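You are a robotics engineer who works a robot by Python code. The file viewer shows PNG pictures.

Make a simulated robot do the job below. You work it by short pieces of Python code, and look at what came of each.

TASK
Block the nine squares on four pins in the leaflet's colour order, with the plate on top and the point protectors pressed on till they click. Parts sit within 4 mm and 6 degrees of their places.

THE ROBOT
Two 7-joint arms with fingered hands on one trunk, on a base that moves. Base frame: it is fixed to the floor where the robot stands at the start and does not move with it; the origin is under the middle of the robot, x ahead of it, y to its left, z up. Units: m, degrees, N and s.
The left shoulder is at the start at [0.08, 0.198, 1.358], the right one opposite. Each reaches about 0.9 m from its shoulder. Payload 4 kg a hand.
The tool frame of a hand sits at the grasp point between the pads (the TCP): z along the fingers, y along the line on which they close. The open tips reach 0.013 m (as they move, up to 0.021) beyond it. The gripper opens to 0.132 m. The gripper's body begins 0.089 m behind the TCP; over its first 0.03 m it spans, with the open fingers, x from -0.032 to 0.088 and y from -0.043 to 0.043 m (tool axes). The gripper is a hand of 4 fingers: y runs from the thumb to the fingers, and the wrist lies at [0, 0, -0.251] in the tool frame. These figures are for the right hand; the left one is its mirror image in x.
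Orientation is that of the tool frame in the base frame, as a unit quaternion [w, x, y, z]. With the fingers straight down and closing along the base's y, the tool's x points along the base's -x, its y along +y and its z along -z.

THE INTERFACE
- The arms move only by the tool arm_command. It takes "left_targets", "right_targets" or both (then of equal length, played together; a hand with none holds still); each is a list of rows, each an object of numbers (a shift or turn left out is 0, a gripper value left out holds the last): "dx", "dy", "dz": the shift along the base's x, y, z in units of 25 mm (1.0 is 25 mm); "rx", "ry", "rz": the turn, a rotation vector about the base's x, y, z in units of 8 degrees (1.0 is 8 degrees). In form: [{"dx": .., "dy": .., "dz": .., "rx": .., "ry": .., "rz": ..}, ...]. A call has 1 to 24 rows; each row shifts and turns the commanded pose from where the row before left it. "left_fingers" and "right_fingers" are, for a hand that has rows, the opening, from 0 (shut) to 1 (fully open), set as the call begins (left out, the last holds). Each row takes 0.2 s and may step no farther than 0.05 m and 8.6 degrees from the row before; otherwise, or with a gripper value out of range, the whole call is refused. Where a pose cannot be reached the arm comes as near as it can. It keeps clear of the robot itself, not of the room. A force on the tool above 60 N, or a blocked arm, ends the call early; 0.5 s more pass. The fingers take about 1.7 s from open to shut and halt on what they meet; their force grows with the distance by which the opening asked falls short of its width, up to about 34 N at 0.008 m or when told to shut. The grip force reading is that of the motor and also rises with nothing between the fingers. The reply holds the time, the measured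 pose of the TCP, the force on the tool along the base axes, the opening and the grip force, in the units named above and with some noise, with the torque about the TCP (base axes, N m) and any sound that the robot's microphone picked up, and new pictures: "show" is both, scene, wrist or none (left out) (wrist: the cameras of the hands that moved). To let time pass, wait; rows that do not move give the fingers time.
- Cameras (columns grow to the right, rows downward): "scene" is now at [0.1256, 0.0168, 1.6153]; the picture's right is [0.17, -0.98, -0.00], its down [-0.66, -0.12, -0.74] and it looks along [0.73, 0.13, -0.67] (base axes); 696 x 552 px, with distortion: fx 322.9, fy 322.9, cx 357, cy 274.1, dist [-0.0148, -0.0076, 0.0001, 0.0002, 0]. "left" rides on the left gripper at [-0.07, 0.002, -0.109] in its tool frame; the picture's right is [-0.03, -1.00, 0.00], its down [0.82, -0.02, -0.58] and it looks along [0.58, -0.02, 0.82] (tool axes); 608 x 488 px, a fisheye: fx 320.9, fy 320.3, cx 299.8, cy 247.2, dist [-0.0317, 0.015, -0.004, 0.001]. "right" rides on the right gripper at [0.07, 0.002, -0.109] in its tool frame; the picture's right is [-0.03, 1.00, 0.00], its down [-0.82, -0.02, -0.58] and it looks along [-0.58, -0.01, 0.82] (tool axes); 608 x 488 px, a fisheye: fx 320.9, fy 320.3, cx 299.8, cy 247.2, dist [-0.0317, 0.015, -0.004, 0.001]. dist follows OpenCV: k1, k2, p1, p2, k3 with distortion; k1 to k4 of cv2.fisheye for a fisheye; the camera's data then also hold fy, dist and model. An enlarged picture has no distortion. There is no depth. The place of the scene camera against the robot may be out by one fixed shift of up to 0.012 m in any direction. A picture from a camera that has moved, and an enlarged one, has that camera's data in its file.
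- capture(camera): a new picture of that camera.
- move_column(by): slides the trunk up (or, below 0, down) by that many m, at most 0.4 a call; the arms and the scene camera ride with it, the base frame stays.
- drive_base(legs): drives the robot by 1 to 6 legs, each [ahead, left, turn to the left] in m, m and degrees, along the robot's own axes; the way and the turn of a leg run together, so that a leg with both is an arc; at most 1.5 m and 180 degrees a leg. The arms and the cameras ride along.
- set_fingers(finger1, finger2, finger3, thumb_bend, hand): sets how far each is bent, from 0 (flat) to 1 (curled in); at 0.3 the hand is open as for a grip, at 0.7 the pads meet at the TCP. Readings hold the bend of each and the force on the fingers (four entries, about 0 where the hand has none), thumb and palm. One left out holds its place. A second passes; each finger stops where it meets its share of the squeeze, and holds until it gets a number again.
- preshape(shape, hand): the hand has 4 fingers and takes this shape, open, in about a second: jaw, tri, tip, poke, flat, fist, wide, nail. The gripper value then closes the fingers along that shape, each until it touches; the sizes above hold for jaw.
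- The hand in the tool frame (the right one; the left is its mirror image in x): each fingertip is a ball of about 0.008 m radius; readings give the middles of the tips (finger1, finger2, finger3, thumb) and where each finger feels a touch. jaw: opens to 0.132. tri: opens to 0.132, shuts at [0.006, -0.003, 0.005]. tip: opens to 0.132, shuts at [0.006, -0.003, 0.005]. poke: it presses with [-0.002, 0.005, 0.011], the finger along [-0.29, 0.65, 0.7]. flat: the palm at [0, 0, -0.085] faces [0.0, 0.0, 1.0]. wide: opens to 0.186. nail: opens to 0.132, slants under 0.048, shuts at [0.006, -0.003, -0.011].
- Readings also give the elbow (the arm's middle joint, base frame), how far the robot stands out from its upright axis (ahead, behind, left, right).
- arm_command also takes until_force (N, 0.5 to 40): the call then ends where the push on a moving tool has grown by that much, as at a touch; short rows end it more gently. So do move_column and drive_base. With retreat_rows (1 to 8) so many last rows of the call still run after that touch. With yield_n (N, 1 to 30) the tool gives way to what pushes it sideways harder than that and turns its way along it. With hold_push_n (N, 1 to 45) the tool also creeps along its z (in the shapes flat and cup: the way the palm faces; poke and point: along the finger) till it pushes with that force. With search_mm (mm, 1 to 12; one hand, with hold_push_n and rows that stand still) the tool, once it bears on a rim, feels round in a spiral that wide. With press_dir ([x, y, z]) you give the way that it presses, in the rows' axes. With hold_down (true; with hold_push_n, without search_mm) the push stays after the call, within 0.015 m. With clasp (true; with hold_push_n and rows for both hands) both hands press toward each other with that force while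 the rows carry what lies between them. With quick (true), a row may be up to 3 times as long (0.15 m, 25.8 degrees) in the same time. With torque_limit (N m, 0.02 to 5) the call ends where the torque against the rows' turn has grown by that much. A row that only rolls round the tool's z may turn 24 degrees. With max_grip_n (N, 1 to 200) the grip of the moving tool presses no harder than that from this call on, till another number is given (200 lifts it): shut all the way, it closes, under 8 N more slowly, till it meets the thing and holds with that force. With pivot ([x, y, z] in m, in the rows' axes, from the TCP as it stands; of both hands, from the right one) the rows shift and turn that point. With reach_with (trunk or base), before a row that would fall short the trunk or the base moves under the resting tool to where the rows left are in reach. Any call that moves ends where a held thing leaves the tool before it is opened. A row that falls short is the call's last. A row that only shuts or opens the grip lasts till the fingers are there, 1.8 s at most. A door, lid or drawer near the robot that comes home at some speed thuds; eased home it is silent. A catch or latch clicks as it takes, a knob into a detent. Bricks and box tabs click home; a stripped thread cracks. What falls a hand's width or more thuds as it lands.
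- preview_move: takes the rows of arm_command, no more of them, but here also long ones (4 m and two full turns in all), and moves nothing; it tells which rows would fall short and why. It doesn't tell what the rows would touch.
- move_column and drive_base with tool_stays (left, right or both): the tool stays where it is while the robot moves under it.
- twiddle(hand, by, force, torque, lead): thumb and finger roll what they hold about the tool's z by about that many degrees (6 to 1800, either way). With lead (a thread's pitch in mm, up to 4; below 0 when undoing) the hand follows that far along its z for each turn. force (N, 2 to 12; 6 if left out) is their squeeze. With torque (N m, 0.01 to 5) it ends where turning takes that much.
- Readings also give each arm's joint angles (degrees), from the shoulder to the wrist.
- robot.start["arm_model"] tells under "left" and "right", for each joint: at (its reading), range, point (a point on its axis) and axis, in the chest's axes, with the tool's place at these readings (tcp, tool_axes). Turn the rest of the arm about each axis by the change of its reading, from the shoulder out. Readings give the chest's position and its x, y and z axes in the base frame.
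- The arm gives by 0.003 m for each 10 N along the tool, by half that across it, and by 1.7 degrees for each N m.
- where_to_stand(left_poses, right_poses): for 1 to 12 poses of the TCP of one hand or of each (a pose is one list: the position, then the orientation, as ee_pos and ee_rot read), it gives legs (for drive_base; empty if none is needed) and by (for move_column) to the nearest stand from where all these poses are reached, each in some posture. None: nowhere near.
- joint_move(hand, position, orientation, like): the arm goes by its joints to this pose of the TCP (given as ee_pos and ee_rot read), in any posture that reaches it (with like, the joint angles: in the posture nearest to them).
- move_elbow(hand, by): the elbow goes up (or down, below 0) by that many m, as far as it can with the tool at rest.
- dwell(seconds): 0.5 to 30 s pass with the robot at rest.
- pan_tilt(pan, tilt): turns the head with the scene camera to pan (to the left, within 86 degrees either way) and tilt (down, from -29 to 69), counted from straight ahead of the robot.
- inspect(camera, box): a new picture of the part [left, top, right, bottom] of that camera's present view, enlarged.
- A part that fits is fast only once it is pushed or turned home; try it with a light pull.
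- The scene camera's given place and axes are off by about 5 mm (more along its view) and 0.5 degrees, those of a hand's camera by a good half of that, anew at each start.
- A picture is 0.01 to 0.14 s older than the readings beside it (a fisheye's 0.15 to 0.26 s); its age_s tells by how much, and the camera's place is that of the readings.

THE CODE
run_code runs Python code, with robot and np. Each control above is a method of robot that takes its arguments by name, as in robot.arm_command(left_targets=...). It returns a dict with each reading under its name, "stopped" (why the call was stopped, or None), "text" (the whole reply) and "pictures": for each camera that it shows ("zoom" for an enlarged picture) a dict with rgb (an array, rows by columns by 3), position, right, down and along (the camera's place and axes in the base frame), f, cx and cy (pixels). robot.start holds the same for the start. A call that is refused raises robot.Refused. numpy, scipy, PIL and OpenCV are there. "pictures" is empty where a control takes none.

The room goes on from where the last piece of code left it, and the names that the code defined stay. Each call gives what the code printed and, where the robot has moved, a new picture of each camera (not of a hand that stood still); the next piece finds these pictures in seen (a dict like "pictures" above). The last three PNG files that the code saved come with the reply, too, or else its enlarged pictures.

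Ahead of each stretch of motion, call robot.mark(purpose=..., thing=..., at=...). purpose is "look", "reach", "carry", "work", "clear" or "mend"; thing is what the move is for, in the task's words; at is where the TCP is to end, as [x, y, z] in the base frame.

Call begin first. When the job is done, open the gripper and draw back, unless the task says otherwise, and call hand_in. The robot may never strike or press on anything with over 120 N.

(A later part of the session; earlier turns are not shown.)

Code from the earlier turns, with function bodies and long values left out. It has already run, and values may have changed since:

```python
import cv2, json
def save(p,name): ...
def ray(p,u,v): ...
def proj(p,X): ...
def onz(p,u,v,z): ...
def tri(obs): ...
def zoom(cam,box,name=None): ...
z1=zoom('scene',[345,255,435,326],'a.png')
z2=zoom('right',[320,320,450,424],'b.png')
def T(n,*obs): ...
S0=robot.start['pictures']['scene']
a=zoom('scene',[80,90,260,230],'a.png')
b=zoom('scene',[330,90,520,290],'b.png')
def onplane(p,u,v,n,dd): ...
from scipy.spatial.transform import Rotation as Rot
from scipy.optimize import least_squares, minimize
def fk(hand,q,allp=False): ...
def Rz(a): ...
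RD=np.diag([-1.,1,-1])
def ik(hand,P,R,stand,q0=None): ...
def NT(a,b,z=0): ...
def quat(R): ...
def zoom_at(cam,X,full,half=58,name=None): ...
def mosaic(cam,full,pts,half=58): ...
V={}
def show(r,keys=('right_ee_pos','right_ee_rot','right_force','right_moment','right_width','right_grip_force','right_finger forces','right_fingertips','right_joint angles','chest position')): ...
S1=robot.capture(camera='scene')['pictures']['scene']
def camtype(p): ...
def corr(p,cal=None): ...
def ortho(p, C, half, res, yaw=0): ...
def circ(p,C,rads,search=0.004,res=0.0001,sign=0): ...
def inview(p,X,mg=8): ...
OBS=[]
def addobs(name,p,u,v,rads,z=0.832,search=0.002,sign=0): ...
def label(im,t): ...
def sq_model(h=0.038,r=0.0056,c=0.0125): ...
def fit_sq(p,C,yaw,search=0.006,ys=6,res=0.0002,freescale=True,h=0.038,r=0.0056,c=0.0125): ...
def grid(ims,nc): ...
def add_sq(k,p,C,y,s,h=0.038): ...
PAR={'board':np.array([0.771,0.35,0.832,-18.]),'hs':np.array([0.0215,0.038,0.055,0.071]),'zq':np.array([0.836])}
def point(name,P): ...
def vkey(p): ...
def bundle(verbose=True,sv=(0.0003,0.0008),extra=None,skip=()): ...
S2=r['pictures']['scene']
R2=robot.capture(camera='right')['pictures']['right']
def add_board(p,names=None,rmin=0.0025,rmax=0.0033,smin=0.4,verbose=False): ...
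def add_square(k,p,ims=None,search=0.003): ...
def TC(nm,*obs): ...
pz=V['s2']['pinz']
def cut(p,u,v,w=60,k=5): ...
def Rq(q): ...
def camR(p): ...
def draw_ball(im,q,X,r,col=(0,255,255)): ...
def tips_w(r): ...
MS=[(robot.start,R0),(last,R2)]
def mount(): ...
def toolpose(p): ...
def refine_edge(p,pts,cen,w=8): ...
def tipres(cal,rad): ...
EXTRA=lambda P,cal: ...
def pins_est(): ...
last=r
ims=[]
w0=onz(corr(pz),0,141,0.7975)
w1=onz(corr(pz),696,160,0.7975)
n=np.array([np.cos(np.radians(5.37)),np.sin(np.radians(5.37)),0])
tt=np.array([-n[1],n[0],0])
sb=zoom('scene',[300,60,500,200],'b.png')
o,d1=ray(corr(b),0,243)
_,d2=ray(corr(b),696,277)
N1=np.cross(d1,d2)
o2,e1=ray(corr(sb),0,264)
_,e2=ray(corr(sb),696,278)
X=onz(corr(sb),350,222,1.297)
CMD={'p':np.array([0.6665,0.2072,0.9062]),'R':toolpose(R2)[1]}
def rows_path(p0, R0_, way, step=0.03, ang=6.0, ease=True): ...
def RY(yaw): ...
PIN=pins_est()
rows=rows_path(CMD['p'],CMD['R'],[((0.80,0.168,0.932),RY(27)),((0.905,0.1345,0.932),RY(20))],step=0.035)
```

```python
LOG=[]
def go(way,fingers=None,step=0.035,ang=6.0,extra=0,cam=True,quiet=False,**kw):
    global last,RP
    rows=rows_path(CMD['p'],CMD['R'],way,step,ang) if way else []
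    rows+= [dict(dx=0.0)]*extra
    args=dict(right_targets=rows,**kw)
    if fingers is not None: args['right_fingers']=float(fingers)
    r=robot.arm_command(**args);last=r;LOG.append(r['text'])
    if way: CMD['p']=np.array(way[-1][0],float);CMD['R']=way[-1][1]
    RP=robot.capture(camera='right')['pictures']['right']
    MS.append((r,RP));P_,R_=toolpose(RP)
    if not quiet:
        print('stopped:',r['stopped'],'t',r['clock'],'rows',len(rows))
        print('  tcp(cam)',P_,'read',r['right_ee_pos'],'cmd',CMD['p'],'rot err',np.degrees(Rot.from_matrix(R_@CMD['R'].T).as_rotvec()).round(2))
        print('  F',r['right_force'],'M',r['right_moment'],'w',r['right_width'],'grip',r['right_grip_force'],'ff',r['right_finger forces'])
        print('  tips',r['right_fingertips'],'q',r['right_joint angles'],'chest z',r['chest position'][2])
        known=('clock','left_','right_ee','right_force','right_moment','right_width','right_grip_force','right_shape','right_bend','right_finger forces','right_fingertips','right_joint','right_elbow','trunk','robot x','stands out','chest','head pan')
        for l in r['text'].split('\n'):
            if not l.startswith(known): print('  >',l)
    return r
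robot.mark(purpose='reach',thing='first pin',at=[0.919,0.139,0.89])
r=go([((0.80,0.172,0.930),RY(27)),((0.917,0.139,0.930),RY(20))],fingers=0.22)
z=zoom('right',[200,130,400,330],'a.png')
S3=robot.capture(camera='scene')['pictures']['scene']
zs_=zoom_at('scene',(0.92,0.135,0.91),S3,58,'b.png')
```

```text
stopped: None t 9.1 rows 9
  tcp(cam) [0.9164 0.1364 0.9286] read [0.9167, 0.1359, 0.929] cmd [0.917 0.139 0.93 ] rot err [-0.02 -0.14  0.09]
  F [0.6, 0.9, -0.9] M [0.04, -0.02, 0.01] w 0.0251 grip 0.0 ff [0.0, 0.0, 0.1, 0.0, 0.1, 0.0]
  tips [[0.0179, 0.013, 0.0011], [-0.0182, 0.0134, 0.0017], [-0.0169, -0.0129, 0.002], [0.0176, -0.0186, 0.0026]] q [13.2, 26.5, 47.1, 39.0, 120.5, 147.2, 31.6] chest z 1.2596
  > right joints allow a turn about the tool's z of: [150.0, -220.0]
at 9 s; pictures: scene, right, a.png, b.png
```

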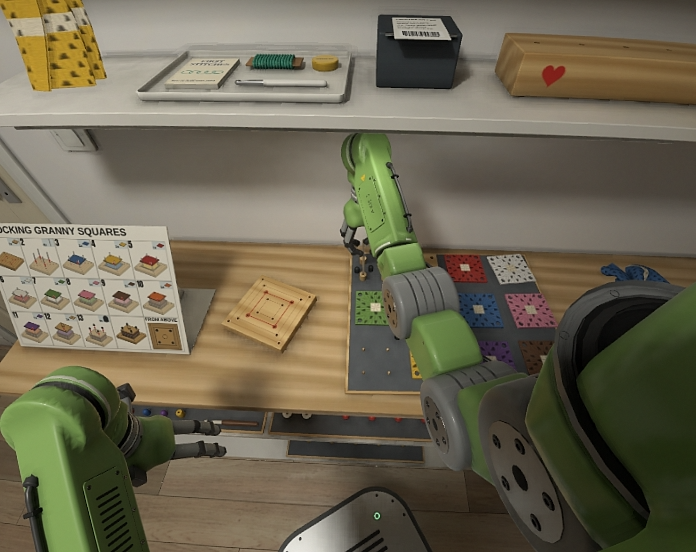

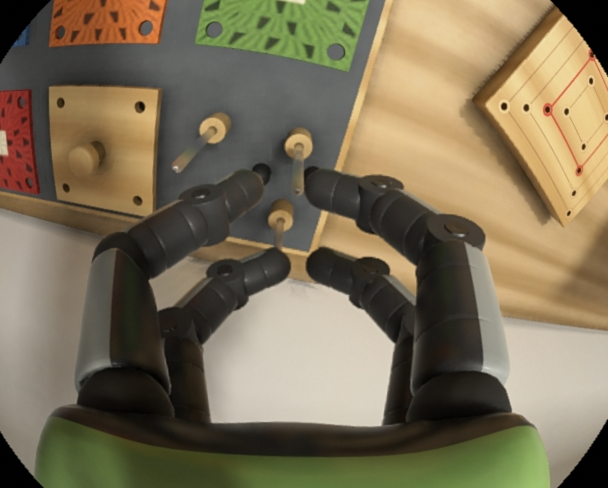

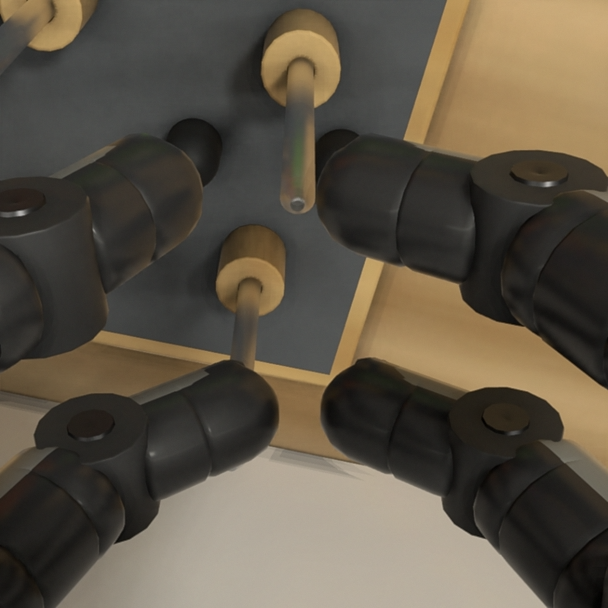

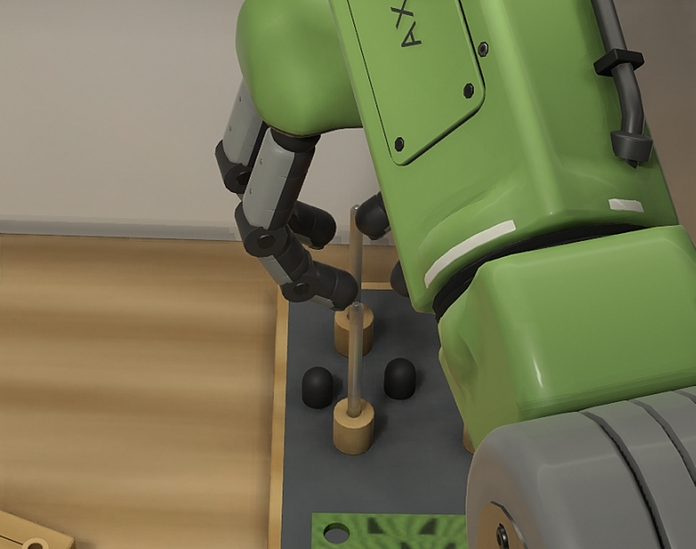

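```python
R3=RP
V['r3']={'board':zoom('right',[470,20,608,220]),'pins':zoom('right',[150,100,350,260],'a.png'),'plate':zoom('right',[35,70,175,225])}
V['s3']={'board':zoom_at('scene',(0.778,0.355,0.824),S3,58)}
add_board(V['r3']['board'],['R0','R1','R2','R3','F0','F1','F2','F3'],verbose=True);add_board(V['s3']['board'])
pq=V['r3']['plate'];q=corr(pq)
for nm,X0 in [('NL',(0.916,0.016,0.8226)),('FL',(0.9935,0.023,0.8226)),('NR',(0.923,-0.0617,0.8226)),('FR',(1.001,-0.0545,0.8226))]:
    X,r_,s=circ(q,X0,[0.0035,0.004,0.0045],search=0.004,sign=1);print(nm,X,r_,s)
q=corr(z)
for nm in ('NL','FL'):
    X,r_,s=circ(q,PIN[nm],[0.0085,0.009,0.0095],search=0.003,sign=-1);print('holder',nm,X,r_,s,PIN[nm])
print('top NL',onz(q,298,204,0.897))
X=TC('top NL',(z,298,204),(zs_,357,305),(pz,229,240))
P_,R_=toolpose(R3)
for u,v in [(145,192),(372,194),(229,409),(370,409)]:
    o,d=ray(q,u,v);o=R_.T@(o-P_);d=R_.T@d;print(o+d*(0.002-o[2])/d[2])
```

```text
bF0 [-2.26  1.22  0.  ] 2.76 0.61 True
bF1 [-2.14  1.47  0.  ] 2.69 0.56 True
bF2 [-1.99  1.76  0.  ] 2.71 0.55 True
bR0 [-2.29  0.71  0.  ] 2.79 0.66 True
bR1 [-2.24  0.51  0.  ] 2.73 0.66 True
bR2 [-2.16  0.46  0.  ] 2.75 0.67 True
bR3 [-2.1   0.34  0.  ] 2.72 0.7 True
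board obs 7 [-2.17  0.92  0.  ]
board obs 16 [ 0.47 -0.57  0.  ]
NL [0.9148 0.0151 0.8226] 0.004468301420757364 0.6575812598898317
FL [0.9933 0.0222 0.8226] 0.00447659969624868 0.5950190119130069
NR [ 0.9221 -0.0629  0.8226] 0.004475686561521501 0.5822718914559727
FR [ 1.0005 -0.056   0.8226] 0.004488186832491582 0.5432310363644484
holder NL [0.9133 0.1351 0.826 ] 0.009431441894639568 0.49191604146709533 [0.9151 0.1346 0.826 ]
holder FL [0.9739 0.1408 0.826 ] 0.009432374608860303 0.4141242280970709 [0.9749 0.1404 0.826 ]
top NL [0.9136 0.1353 0.897 ]
top NL [0.9114 0.1344 0.9016] [0.0003 0.0004 0.0003]
[ 0.0194 -0.0197  0.002 ]
[0.0184 0.0107 0.002 ]
[-0.0179 -0.0111  0.002 ]
[-0.0183  0.0111  0.002 ]
at 9 s; pictures: a.png
```

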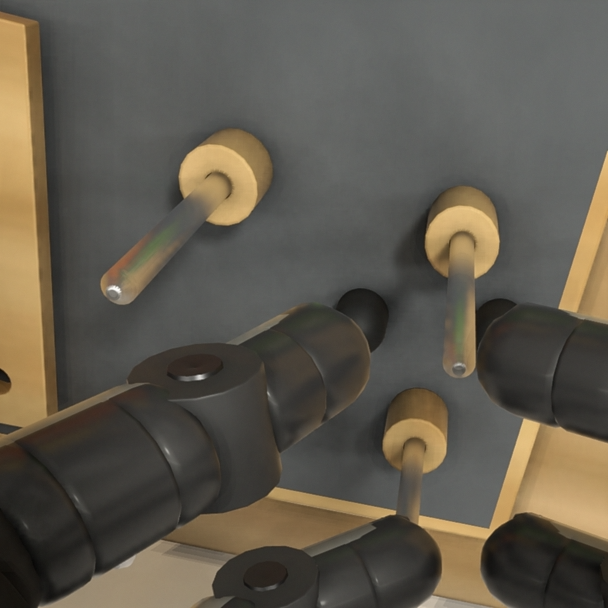

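```python
def add_pt(name,p,X0,rads,sign,search=0.003):
    q=corr(p);X,r_,s=circ(q,X0,rads,search=search,sign=sign);uv=proj(q,X)[0];OBS.append((name,p,uv[0],uv[1]))
    if name not in PAR: PAR[name]=np.array(X)
    return X,r_,s
PL0={'NL':(0.9150,0.0151,0.8226),'FL':(0.9933,0.0222,0.8226),'NR':(0.9221,-0.0629,0.8226),'FR':(1.0005,-0.056,0.8226)}
for nm,X0 in PL0.items():
    for p in (pq,z1,z2,V['s2']['pins']): add_pt('pl'+nm,p,X0,[0.0045],1)
for nm,ps in [('NL',(V['r3']['pins'],pz,z1)),('FL',(V['r3']['pins'],pz,z1)),('NR',(V['r3']['pins'],pz,z1,z2)),('FR',(pz,z1))]:
    for p in ps: print(nm,add_pt('ho'+nm,p,PIN[nm],[0.0093],-1))
e,_=bundle(extra=EXTRA,sv=(0.0005,0.001))
def in_tool(p,u,v,axis,val):
    P_,R_=toolpose(p);o,d=ray(corr(p),u,v);o=R_.T@(o-P_);d=R_.T@d;return o+d*(val-o[axis])/d[axis]
for uv in [(200,194),(382,182),(452,229)]: print('joint',in_tool(R3,*uv,0,0.029))
print('gap',in_tool(z,201,195,2,0.002),in_tool(z,319,200,2,0.002))
```

```text
NL (array([0.9133, 0.1351, 0.826 ]), np.float64(0.009437565144184167), np.float64(0.4945010875160425))
NL (array([0.9152, 0.1348, 0.826 ]), np.float64(0.00931588235178231), np.float64(0.43261828280103637))
NL (array([0.9159, 0.1354, 0.826 ]), np.float64(0.00942988324414408), np.float64(0.4482031894393234))
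FL (array([0.9739, 0.1408, 0.826 ]), np.float64(0.009442180652214183), np.float64(0.41492669356335715))
FL (array([0.9749, 0.1405, 0.826 ]), np.float64(0.009317093743406066), np.float64(0.369122731284869))
FL (array([0.9757, 0.141 , 0.826 ]), np.float64(0.009335769537806312), np.float64(0.30522413807580134))
NR (array([0.919 , 0.0747, 0.826 ]), np.float64(0.009419810354068846), np.float64(0.48726203032372545))
NR (array([0.9208, 0.0751, 0.826 ]), np.float64(0.009299913338821011), np.float64(0.4544383727815733))
NR (array([0.9215, 0.0755, 0.826 ]), np.float64(0.009357374507281422), np.float64(0.4200383423747514))
NR (array([0.9201, 0.0767, 0.826 ]), np.float64(0.00948930215390191), np.float64(0.3339273442935298))
FR (array([0.9805, 0.0811, 0.826 ]), np.float64(0.009037023412495595), np.float64(0.2808287374490812))
FR (array([0.9814, 0.0812, 0.826 ]), np.float64(0.009399938936517586), np.float64(0.3602476415727273))
board [  0.7765   0.3546   0.8257 -17.8824] +- [0.0007 0.0006 0.001  0.0769]
hs [0.022  0.0389 0.0559 0.0719] +- [0.0001 0.0001 0.0001 0.0001]
zq [0.8278] +- [0.001]
q:green [0.8087 0.0934 5.3494] +- [0.0007 0.0005 0.1977]
q:orange [ 0.8219 -0.0323  5.3628] +- [0.0007 0.0005 0.1139]
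q:blue [ 0.83   -0.1622  5.3572] +- [0.0008 0.0006 0.1257]
q:pink [ 0.8434 -0.2924  7.8537] +- [0.0009 0.0007 0.1571]
q:yellow [ 0.6897 -0.0432  5.3794] +- [0.0006 0.0005 0.1048]
q:purple [ 0.6924 -0.1721  5.3526] +- [0.0007 0.0006 0.1309]
q:brown [ 0.7072 -0.2973  5.375 ] +- [0.0009 0.0007 0.2236]
q:red [ 0.9681 -0.1434  5.3429] +- [0.0009 0.0007 0.126 ]
q:white [ 0.9798 -0.2705 13.0009] +- [0.0011 0.0008 0.1741]
tiprad [0.0083] +- [0.0003]
plNL [0.9147 0.0162 0.8234] +- [0.0008 0.0006 0.001 ]
plFL [0.9924 0.0233 0.8235] +- [0.001  0.0007 0.0011]
plNR [ 0.922  -0.0613  0.8233] +- [0.0009 0.0006 0.001 ]
plFR [ 0.9995 -0.0541  0.8236] +- [0.001  0.0007 0.0011]
hoNL [0.9132 0.1351 0.8273] +- [0.0008 0.0006 0.0011]
hoFL [0.9736 0.1409 0.8264] +- [0.0011 0.0006 0.0014]
hoNR [0.9187 0.0754 0.8274] +- [0.0008 0.0006 0.001 ]
hoFR [0.9801 0.0813 0.8256] +- [0.0036 0.0007 0.0037]
right [ 1.47 -0.16  0.32] [-0.004 -0.264 -0.224] +- [0.37 0.45 0.74] [0.052 0.062 0.067]
scene [-6.09  2.6  10.03] [0.242 0.23  0.035] +- [0.83 0.94 1.05] [0.056 0.064 0.066]
[0.1256 0.0168 1.6153] 36 rms mm 0.13 [-0.35  0.17 -0.27] [-0.025 -0.003 -0.002]
[0.327  0.1435 1.6152] 20 rms mm 0.11 [ 0.75 -0.12  0.86] [ 0.068  0.045 -0.025]
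[0.3439 0.0852 1.5022] 47 rms mm 0.08 [-0.11 -0.08 -0.3 ] [-0.021 -0.016  0.013]
[0.345  0.0851 1.5052] 16 rms mm 0.05 [-0.19  0.04 -0.08] [-0.011 -0.021  0.014]
[ 0.3733 -0.1204  1.1199] 50 rms mm 0.17 [-0.31  0.4   0.48] [-0.025  0.004  0.015]
[0.6086 0.1685 1.0153] 14 rms mm 0.05 [-0.04 -0.2  -0.42] [-0.011 -0.    -0.034]
[0.6091 0.1678 1.1192] 24 rms mm 0.11 [ 0.39 -0.48 -2.27] [ 0.02  -0.006 -0.003]
[0.85   0.1141 1.0371] 14 rms mm 0.11 [0.07 0.09 1.16] [ 0.019 -0.007  0.023]
joint [ 0.029  -0.0291 -0.0213]
joint [ 0.029   0.0282 -0.0155]
joint [ 0.029  0.041 -0.044]
gap [ 0.0189 -0.0122  0.002 ] [0.0178 0.0037 0.002 ]
at 9 s; pictures: none, as the robot has not moved
```

```python
def here(): return toolpose(RP)
def cmd_for(Pt):   # commanded position that puts the camera-derived TCP at Pt
    return np.array(Pt,float)+CMD['p']-here()[0]
PINCH=np.array([0.0182,-0.0040,0.002])
top=onz(corr(z),298,204,0.898);print(top)
Rg=RY(20);Pt=np.array([top[0],top[1],0.879])-Rg@PINCH;print(Pt)
robot.mark(purpose='reach',thing='first pin',at=list(map(float,Pt)))
pc=cmd_for(Pt)
r=go([(pc+[0,0,0.033],Rg),(pc,Rg)],step=0.017)
z=zoom('right',[220,100,380,260],'a.png')
zs_=zoom_at('scene',(0.914,0.135,0.87),S3,45,'b.png')
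```

```text
[0.913  0.1353 0.898 ]
[0.9287 0.1452 0.881 ]
stopped: None t 11.0 rows 4
  tcp(cam) [0.9283 0.1444 0.8824] read [0.9289, 0.146, 0.8839] cmd [0.9293 0.1479 0.8824] rot err [-0.01 -0.06  0.08]
  F [-0.1, -0.4, -0.7] M [0.02, 0.01, -0.01] w 0.029 grip 0.0 ff [0.0, 0.0, 0.0, 0.0, 0.1, 0.1]
  tips [[0.0176, 0.022, 0.0052], [-0.0184, 0.022, 0.0053], [-0.0181, -0.0215, 0.0049], [0.0181, -0.0221, 0.0052]] q [12.8, 30.7, 34.7, 42.1, 128.4, 136.8, 39.9] chest z 1.2596
  > right joints allow a turn about the tool's z of: [140.0, -220.0]
at 11 s; pictures: scene, right, a.png, b.png
```

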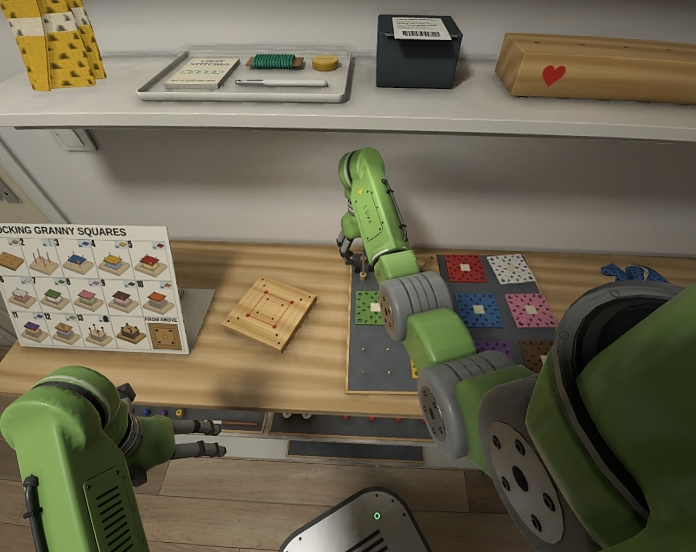

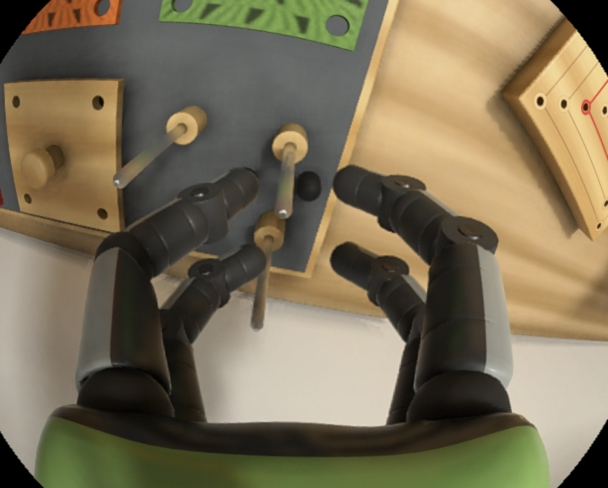

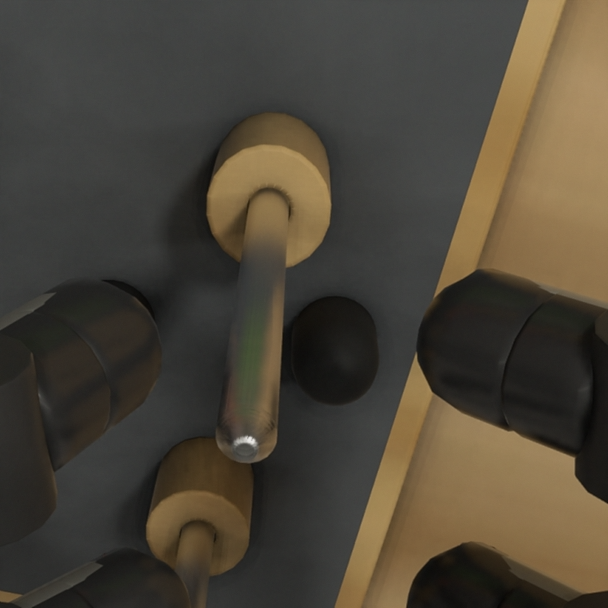

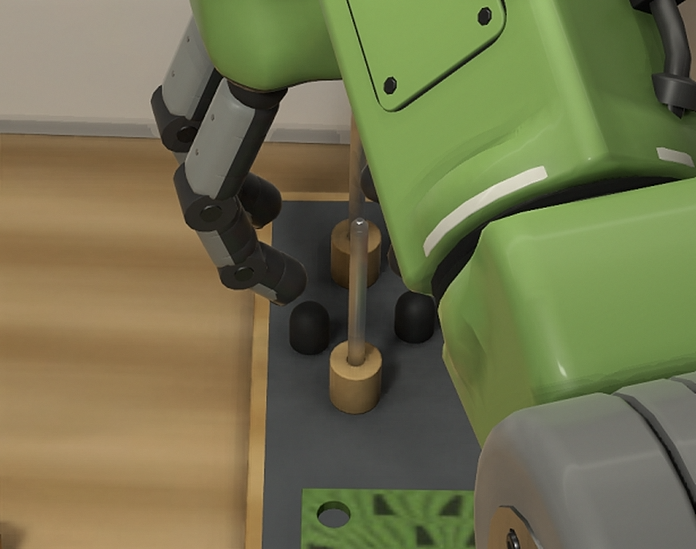

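```python
R4=RP;q=corr(z)
Xh,r_,s=circ(q,PAR['hoNL'],[0.0093],search=0.002,sign=-1);print(Xh,r_)
P_,R_=here()
top=onz(q,246,448,0.899);print('top',top,R_.T@(top-P_),'holder',R_.T@(Xh-P_))
print(TC('top',(z,246,448),(V['r3']['pins'],459,368),(zs_,359,222)))
print('gap',in_tool(z,161,350,2,0.005),in_tool(z,417,343,2,0.005))
im=z['rgb'].copy()
for tp in last['right_fingertips']: draw_ball(im,q,P_+R_@np.array(tp),0.0083)
save(im,'a.png')
```

```text
[0.9125 0.1344 0.8273] 0.009316375409281626
top [0.9125 0.1345 0.899 ] [ 0.0182 -0.0038 -0.0166] holder [ 0.0183 -0.0039  0.0551]
top [0.9122 0.1346 0.8995] [0.0002 0.0003 0.0001]
[0.9122 0.1346 0.8995]
gap [ 0.0187 -0.0143  0.005 ] [0.0188 0.0142 0.005 ]
at 11 s; pictures: a.png
```

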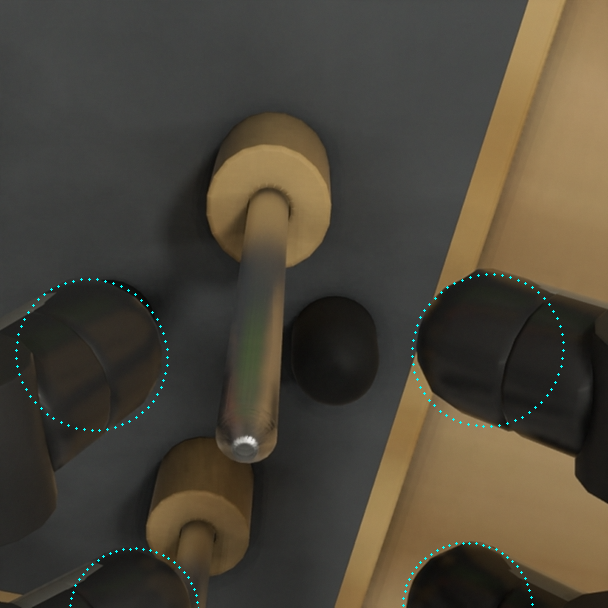

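```python
PINCH=np.array([0.0182,0.0,0.005])
r=go([(CMD['p']+R_@np.array([0,-0.0038,0]),CMD['R'])],quiet=True)
r=go([],fingers=0.0,extra=3,max_grip_n=15)
z=zoom('right',[220,100,380,260],'a.png')
zs_=zoom_at('scene',(0.914,0.135,0.87),S3,45,'b.png')
```

```text
stopped: None t 13.6 rows 3
  tcp(cam) [0.9285 0.1419 0.8826] read [0.9289, 0.1421, 0.8839] cmd [0.9306 0.1443 0.8824] rot err [-0.07 -0.02  0.13]
  F [-0.5, 0.7, 1.2] M [0.0, 0.02, -0.02] w 0.0001 grip 15.0 ff [14.0, 0.0, 0.0, 0.0, 14.1, 0.1]
  tips [[0.0178, 0.0088, 0.005], [-0.0174, 0.0049, 0.0037], [-0.0178, -0.0048, 0.0044], [0.0177, -0.0077, 0.0049]] q [13.1, 30.8, 34.6, 42.0, 128.4, 136.8, 39.5] chest z 1.2596
  > right_mean force: [-0.1, -0.03, 0.07]
  > right_touch: [[0.0183, 0.004, 0.0052], -, -, [0.0176, -0.0023, 0.0043]]
  > right joints allow a turn about the tool's z of: [140.0, -220.0]
at 14 s; pictures: scene, right, a.png, b.png
```

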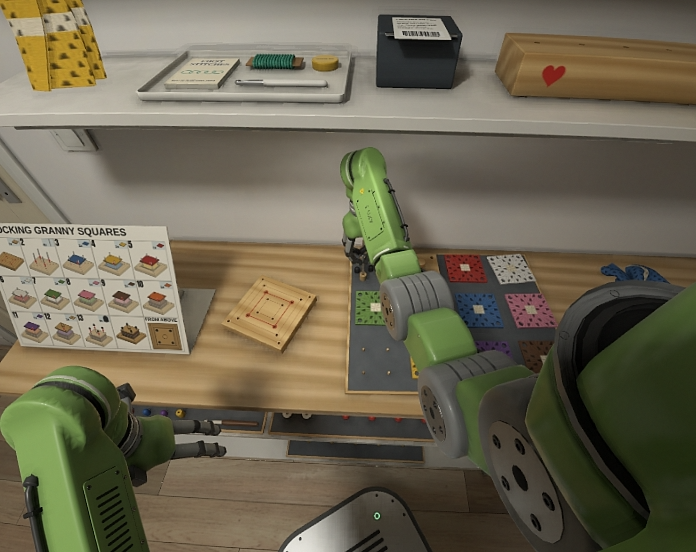

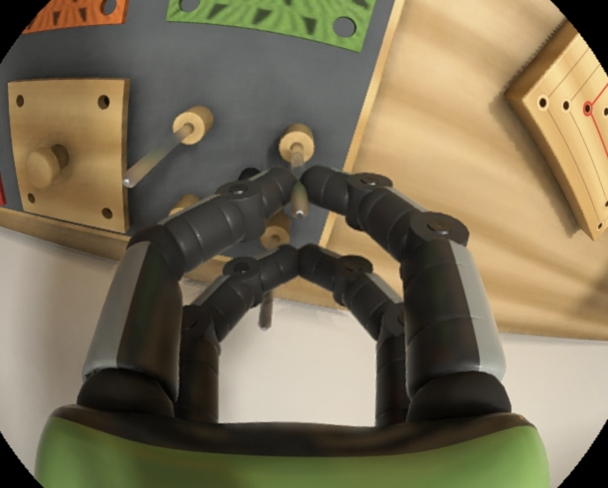

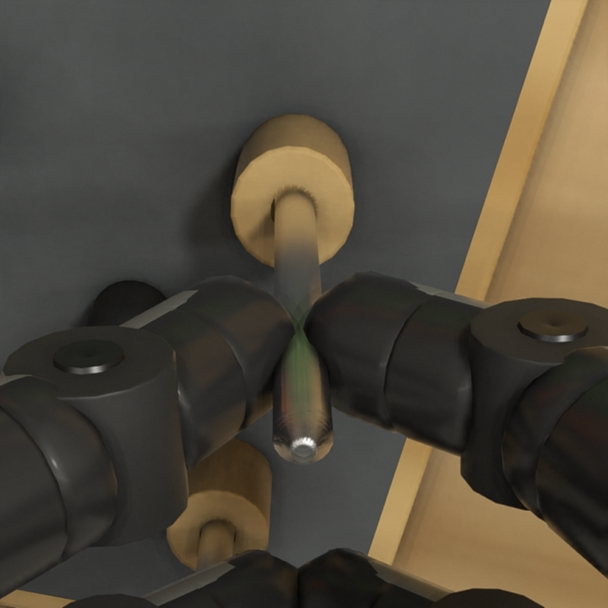

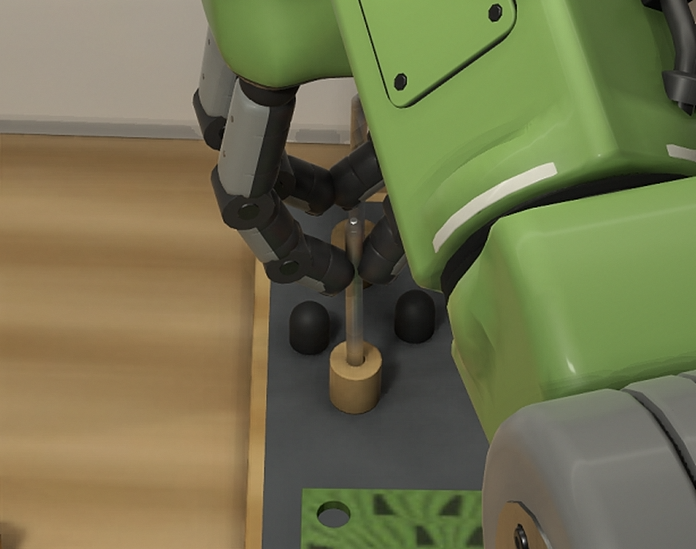

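```python
HOLE={k:point(f'b{k}1',PAR) for k in 'FRNL'};print(HOLE)
Rb=RY(40)
Pt=np.array([*HOLE['L'][:2],0.0])-Rb@PINCH;Pt[2]=0.9165
robot.mark(purpose='carry',thing='first pin',at=[float(Pt[0]),float(Pt[1]),0.882])
p0=CMD['p'].copy();pc=cmd_for(Pt)
way=[(p0+[0,0,0.008],CMD['R']),(p0+[0,0,0.02],CMD['R']),(p0+[0,0,0.034],CMD['R']),(p0+[-0.008,0.012,0.038],RY(21)),(pc+[0.008,-0.014,0.002],RY(39)),(pc,Rb)]
r=go(way,step=0.035)
z=zoom('right',[220,70,380,230],'a.png')
V['r5']={'board':zoom('right',[90,0,400,310],'c.png')}
S4=robot.capture(camera='scene')['pictures']['scene']
zs_=zoom_at('scene',(0.76,0.39,0.85),S4,45,'b.png')
```

```text
{'F': array([0.8255, 0.3797, 0.8257]), 'R': array([0.8016, 0.3056, 0.8257]), 'N': array([0.7275, 0.3295, 0.8257]), 'L': array([0.7514, 0.4036, 0.8257])}
stopped: None t 17.4 rows 14
  tcp(cam) [0.767  0.4175 0.9162] read [0.7666, 0.4178, 0.917] cmd [0.7675 0.4177 0.9164] rot err [-0.05  0.15 -0.15]
  F [0.1, -0.3, 0.6] M [0.01, -0.02, -0.05] w 0.0 grip 14.8 ff [14.1, 0.0, 0.1, 0.0, 14.1, 0.1]
  tips [[0.0178, 0.0088, 0.005], [-0.0174, 0.0049, 0.0037], [-0.0178, -0.0048, 0.0044], [0.0177, -0.0077, 0.0049]] q [-18.7, 46.6, 22.2, 37.7, 129.6, 135.4, 52.7] chest z 1.2608
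  > right_touch: [[0.0181, 0.0043, 0.005], -, -, [0.0177, -0.0022, 0.005]]
  > right joints allow a turn about the tool's z of: [120.0, -230.0]
at 17 s; pictures: scene, right, a.png, c.png, b.png
```

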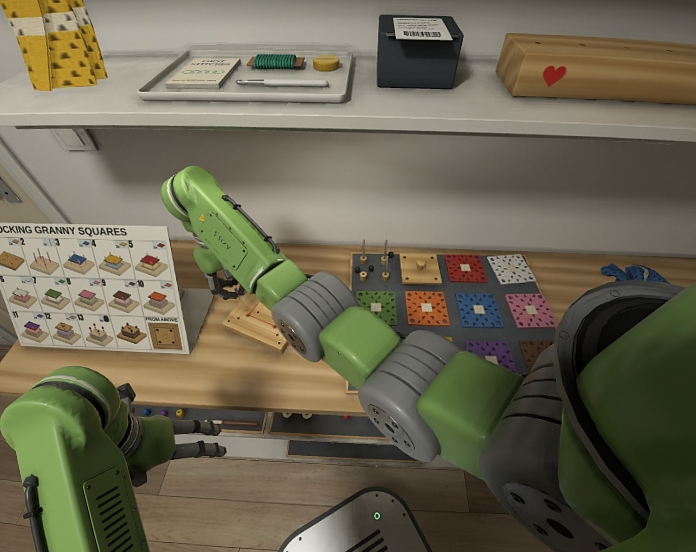

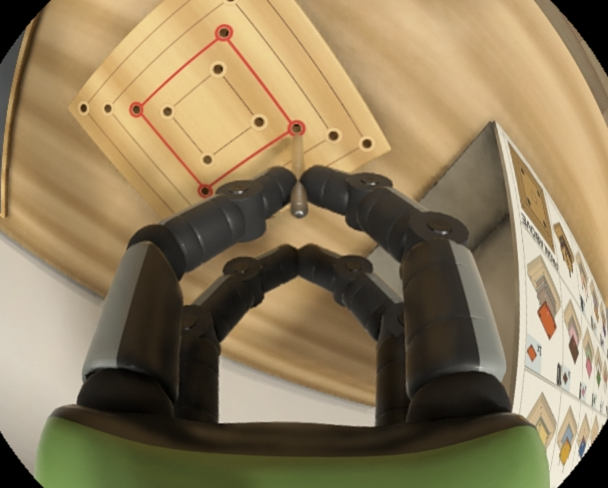

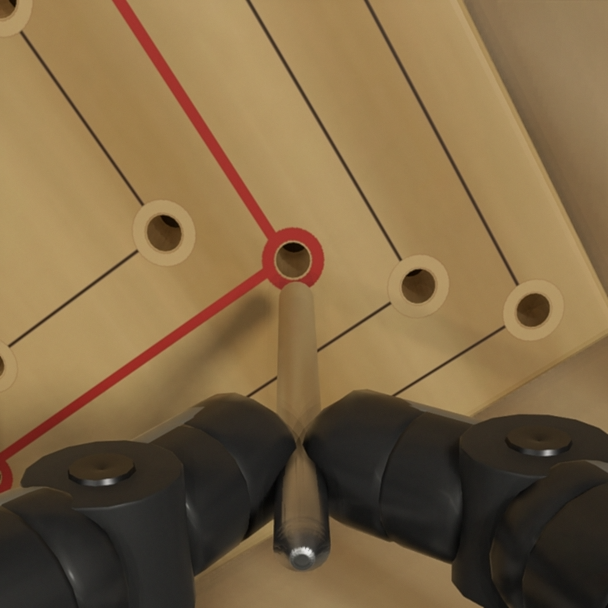

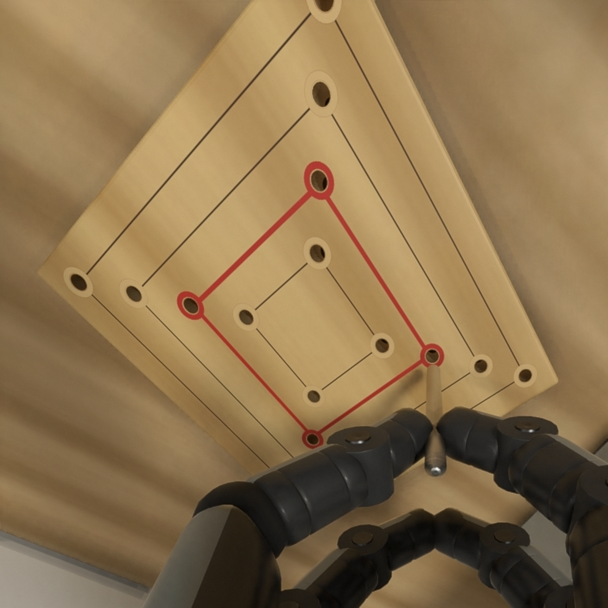

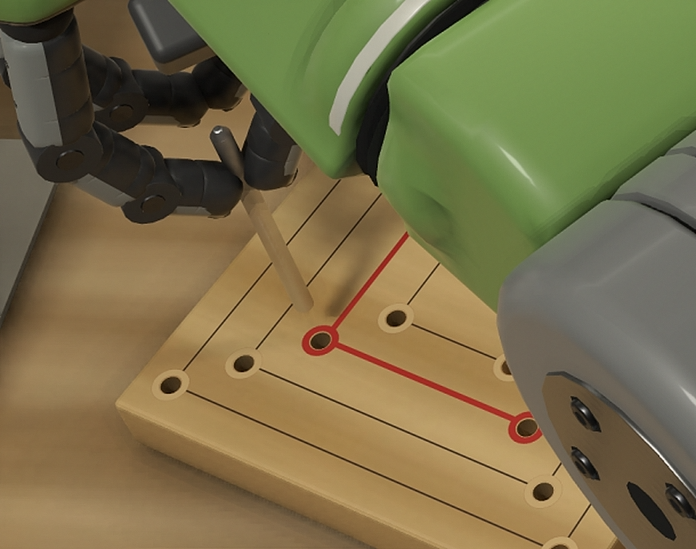

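```python
def board_pts(p,names=None,search=0.003,smin=0.45):
    q=corr(p);out=[]
    for c_ in 'FRNL':
        for i in range(4):
            nm=f'b{c_}{i}'
            if names and nm[1:] not in names: continue
            X0=point(nm,PAR)
            if not inview(q,X0,22): continue
            X,r_,s=circ(q,X0,[0.0029],search=search,sign=1)
            if 0.0025<r_<0.0034 and s>smin: out.append((nm,X0,X,proj(q,X)[0],r_))
    return out
def local(ps,names=None,verbose=True):
    # shift of a view's camera that makes it agree with the board
    pts=[(p,t_) for p in ps for t_ in board_pts(p,names)]
    rays=[(ray(corr(p),*t_[3]),t_[1]) for p,t_ in pts]
    f=lambda x: np.r_[np.concatenate([np.cross(X-(o+x),d)/0.0001 for (o,d),X in rays]),x/0.002]
    s=least_squares(f,np.zeros(3),loss='soft_l1')
    if verbose: print('local',[t_[0][1:] for _,t_ in pts],(s.x*1e3).round(2),'rms',round(np.sqrt(np.mean(s.fun[:-3]**2))*0.1,3),'r',round(np.mean([t_[4] for _,t_ in pts])*1e3,2))
    return s.x
def shifted(p,d):
    q=corr(p);q['position']=q['position']+d;return q
dr=local([z,V['r5']['board']]);ds=local([zs_])
qr,qs=shifted(z,dr),shifted(zs_,ds)
Bm=T('bottom',(qr,296,298),(qs,304,304));Tp=T('top',(qr,302,557),(qs,218,129));print(HOLE['L'],np.linalg.norm(Tp-Bm))
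save(grid([cut(z,296,285,50,6),cut(zs_,304,310,50,6)],2),'a.png')
for uv in [(188,352),(170,225)]: pass
print('leaflet', TC('lf bottom right',(S0,226,341),(S1,343,373),(S2,188,352)),TC('lf top right',(S0,223,242),(S1,380,278),(S2,169,225)))
```

```text
local ['L0', 'L1', 'L2', 'L3', 'F0', 'F1', 'R0', 'R1', 'R2', 'R3', 'N0', 'N1', 'N2', 'L0', 'L1', 'L2', 'L3'] [-0.57 -0.41  0.96] rms 0.032 r 2.93
local ['N1', 'N2', 'L0', 'L1', 'L2', 'L3'] [-0.04  0.84 -0.14] rms 0.016 r 3.0
bottom [0.7526 0.405  0.844 ] [0.0005 0.0005]
top [0.7518 0.4061 0.9345] [0.0006 0.0006]
[0.7514 0.4036 0.8257] 0.09041969948740895
lf bottom right [0.6479 0.5174 0.8013] [0.0014 0.001  0.0023]
lf top right [0.792  0.5202 1.0656] [0.002  0.003  0.0035]
leaflet [0.6479 0.5174 0.8013] [0.792  0.5202 1.0656]
at 17 s; pictures: a.png
```

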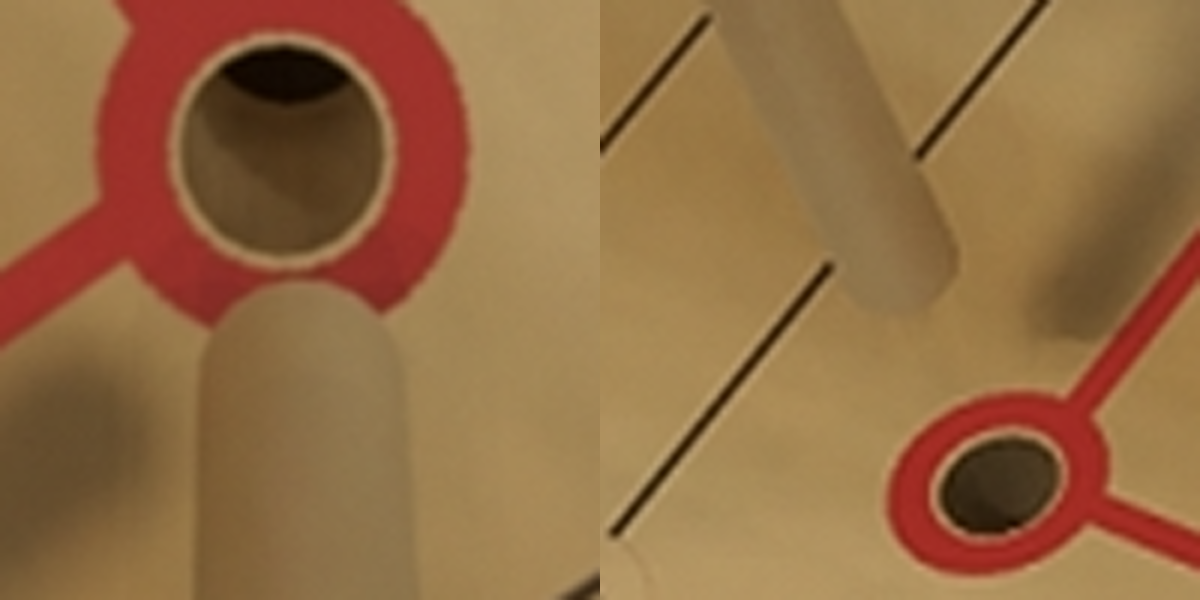

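```python
RP2=robot.capture(camera='right')['pictures']['right'];print(RP['position'],RP2['position'],RP['age_s'],RP2['age_s'],z['position'])
za=zoom('right',[246,85,346,185],'a.png');zb2=zoom_at('scene',(0.7514,0.4036,0.835),S4,25,'b.png')
print(za['position'],za['f'],zb2['f'],zb2['position'],zs_['position'])
z_=zoom('right',[220,70,380,230]);print(np.abs(z_['rgb'].astype(float)-z['rgb']).mean())
save(grid([cut(z,296,285,50,6),cut(z_,296,285,50,6)],2),'c.png')
```

```text
[0.7125 0.3742 1.0251] [0.7125 0.3742 1.0251] 0.254 0.254 [0.7125 0.3742 1.0251]
[0.7125 0.3742 1.0251] 1647.6 4417.0 [0.3448 0.0868 1.5052] [0.3448 0.0868 1.5052]
14.40882891851339
at 17 s; pictures: a.png, b.png, c.png
```

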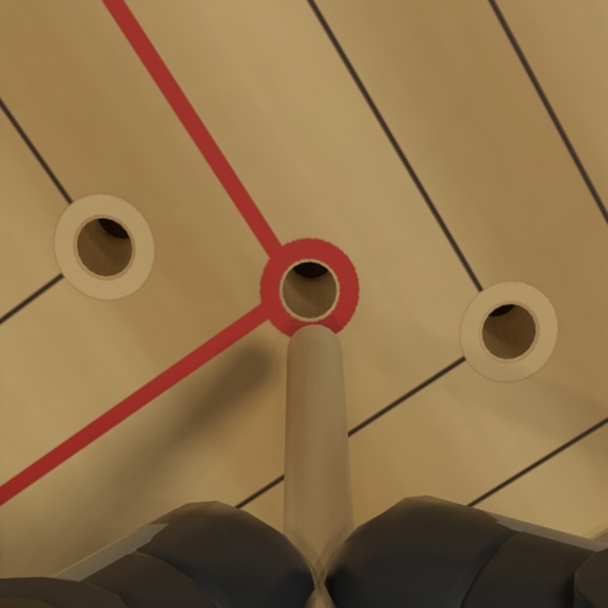

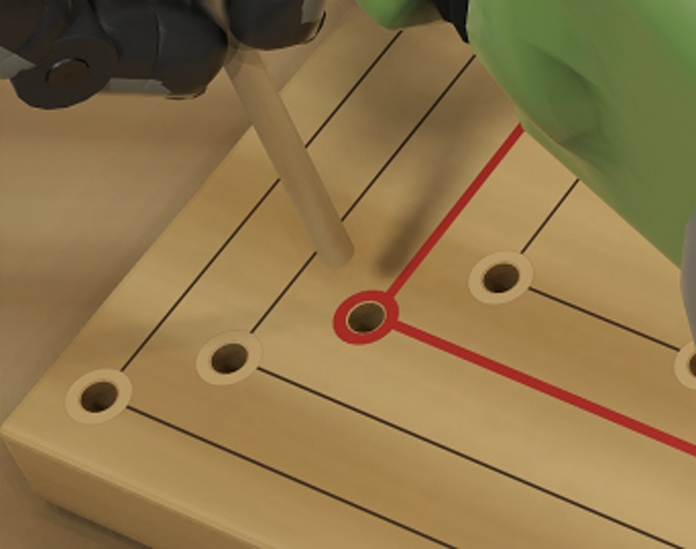

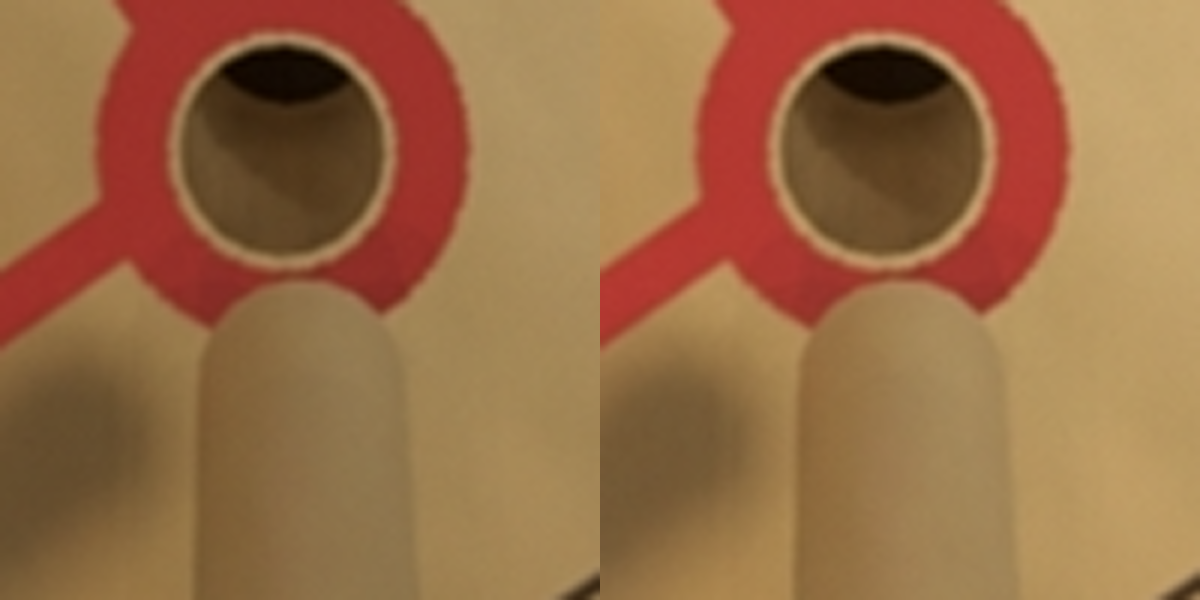

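```python
r=go([(CMD['p']+[-0.0014,-0.00115,-0.015],CMD['R'])],step=0.008,extra=3)
def look_hole(Xh,names=None):
    global za,zb2,qr,qs
    za=zoom_at('right',Xh,RP,60)
    Sx=robot.capture(camera='scene')['pictures']['scene'];zb2=zoom_at('scene',np.array(Xh)+[0,0,0.012],Sx,40)
    qr=shifted(za,local([za],names));qs=shifted(zb2,local([zb2],names))
    ims=[]
    for q,w,k in ((qr,50,6),(qs,37,8)):
        u,v=proj(q,Xh)[0];im=cut(q,int(u),int(v),w,k);im=cv2.copyMakeBorder(im,0,600-im.shape[0],0,600-im.shape[1],0);ims.append(im);print('crop origin',int(u)-w,int(v)-w,'scale',k,'hole px',u,v)
    save(np.hstack(ims),'a.png')
look_hole(HOLE['L'],['L0','L2','L3','N1','N2','F0','N0']);save(za,'b.png');save(zb2,'c.png')
```

```text
stopped: None t 18.5 rows 5
  tcp(cam) [0.764  0.4156 0.9012] read [0.7642, 0.4164, 0.902] cmd [0.7661 0.4166 0.9014] rot err [-0.    0.22 -0.12]
  F [-0.7, 0.0, 0.3] M [0.02, -0.03, -0.03] w 0.0 grip 14.7 ff [14.1, 0.0, 0.0, 0.0, 14.1, 0.0]
  tips [[0.0178, 0.0088, 0.005], [-0.0174, 0.0049, 0.0037], [-0.0178, -0.0048, 0.0044], [0.0177, -0.0077, 0.0049]] q [-18.8, 45.8, 20.6, 40.0, 129.8, 135.0, 53.0] chest z 1.2548
  > right_mean force: [-0.07, 0.08, 0.04]
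  > right_touch: [[0.0186, 0.004, 0.0045], -, -, [0.0179, -0.0019, 0.0058]]
  > right joints allow a turn about the tool's z of: [120.0, -230.0]
local ['L0', 'L2'] [ 1.16 -1.47  0.33] rms 0.013 r 3.07
local ['N0', 'N1', 'N2', 'L0', 'L2', 'L3'] [-0.12  0.75 -0.25] rms 0.022 r 3.01
crop origin 267 283 scale 6 hole px 317.97550893455826 333.56426919783286
crop origin 326 266 scale 8 hole px 363.62318503800896 303.5998031974287
at 19 s; pictures: scene, right, a.png, b.png, c.png
```

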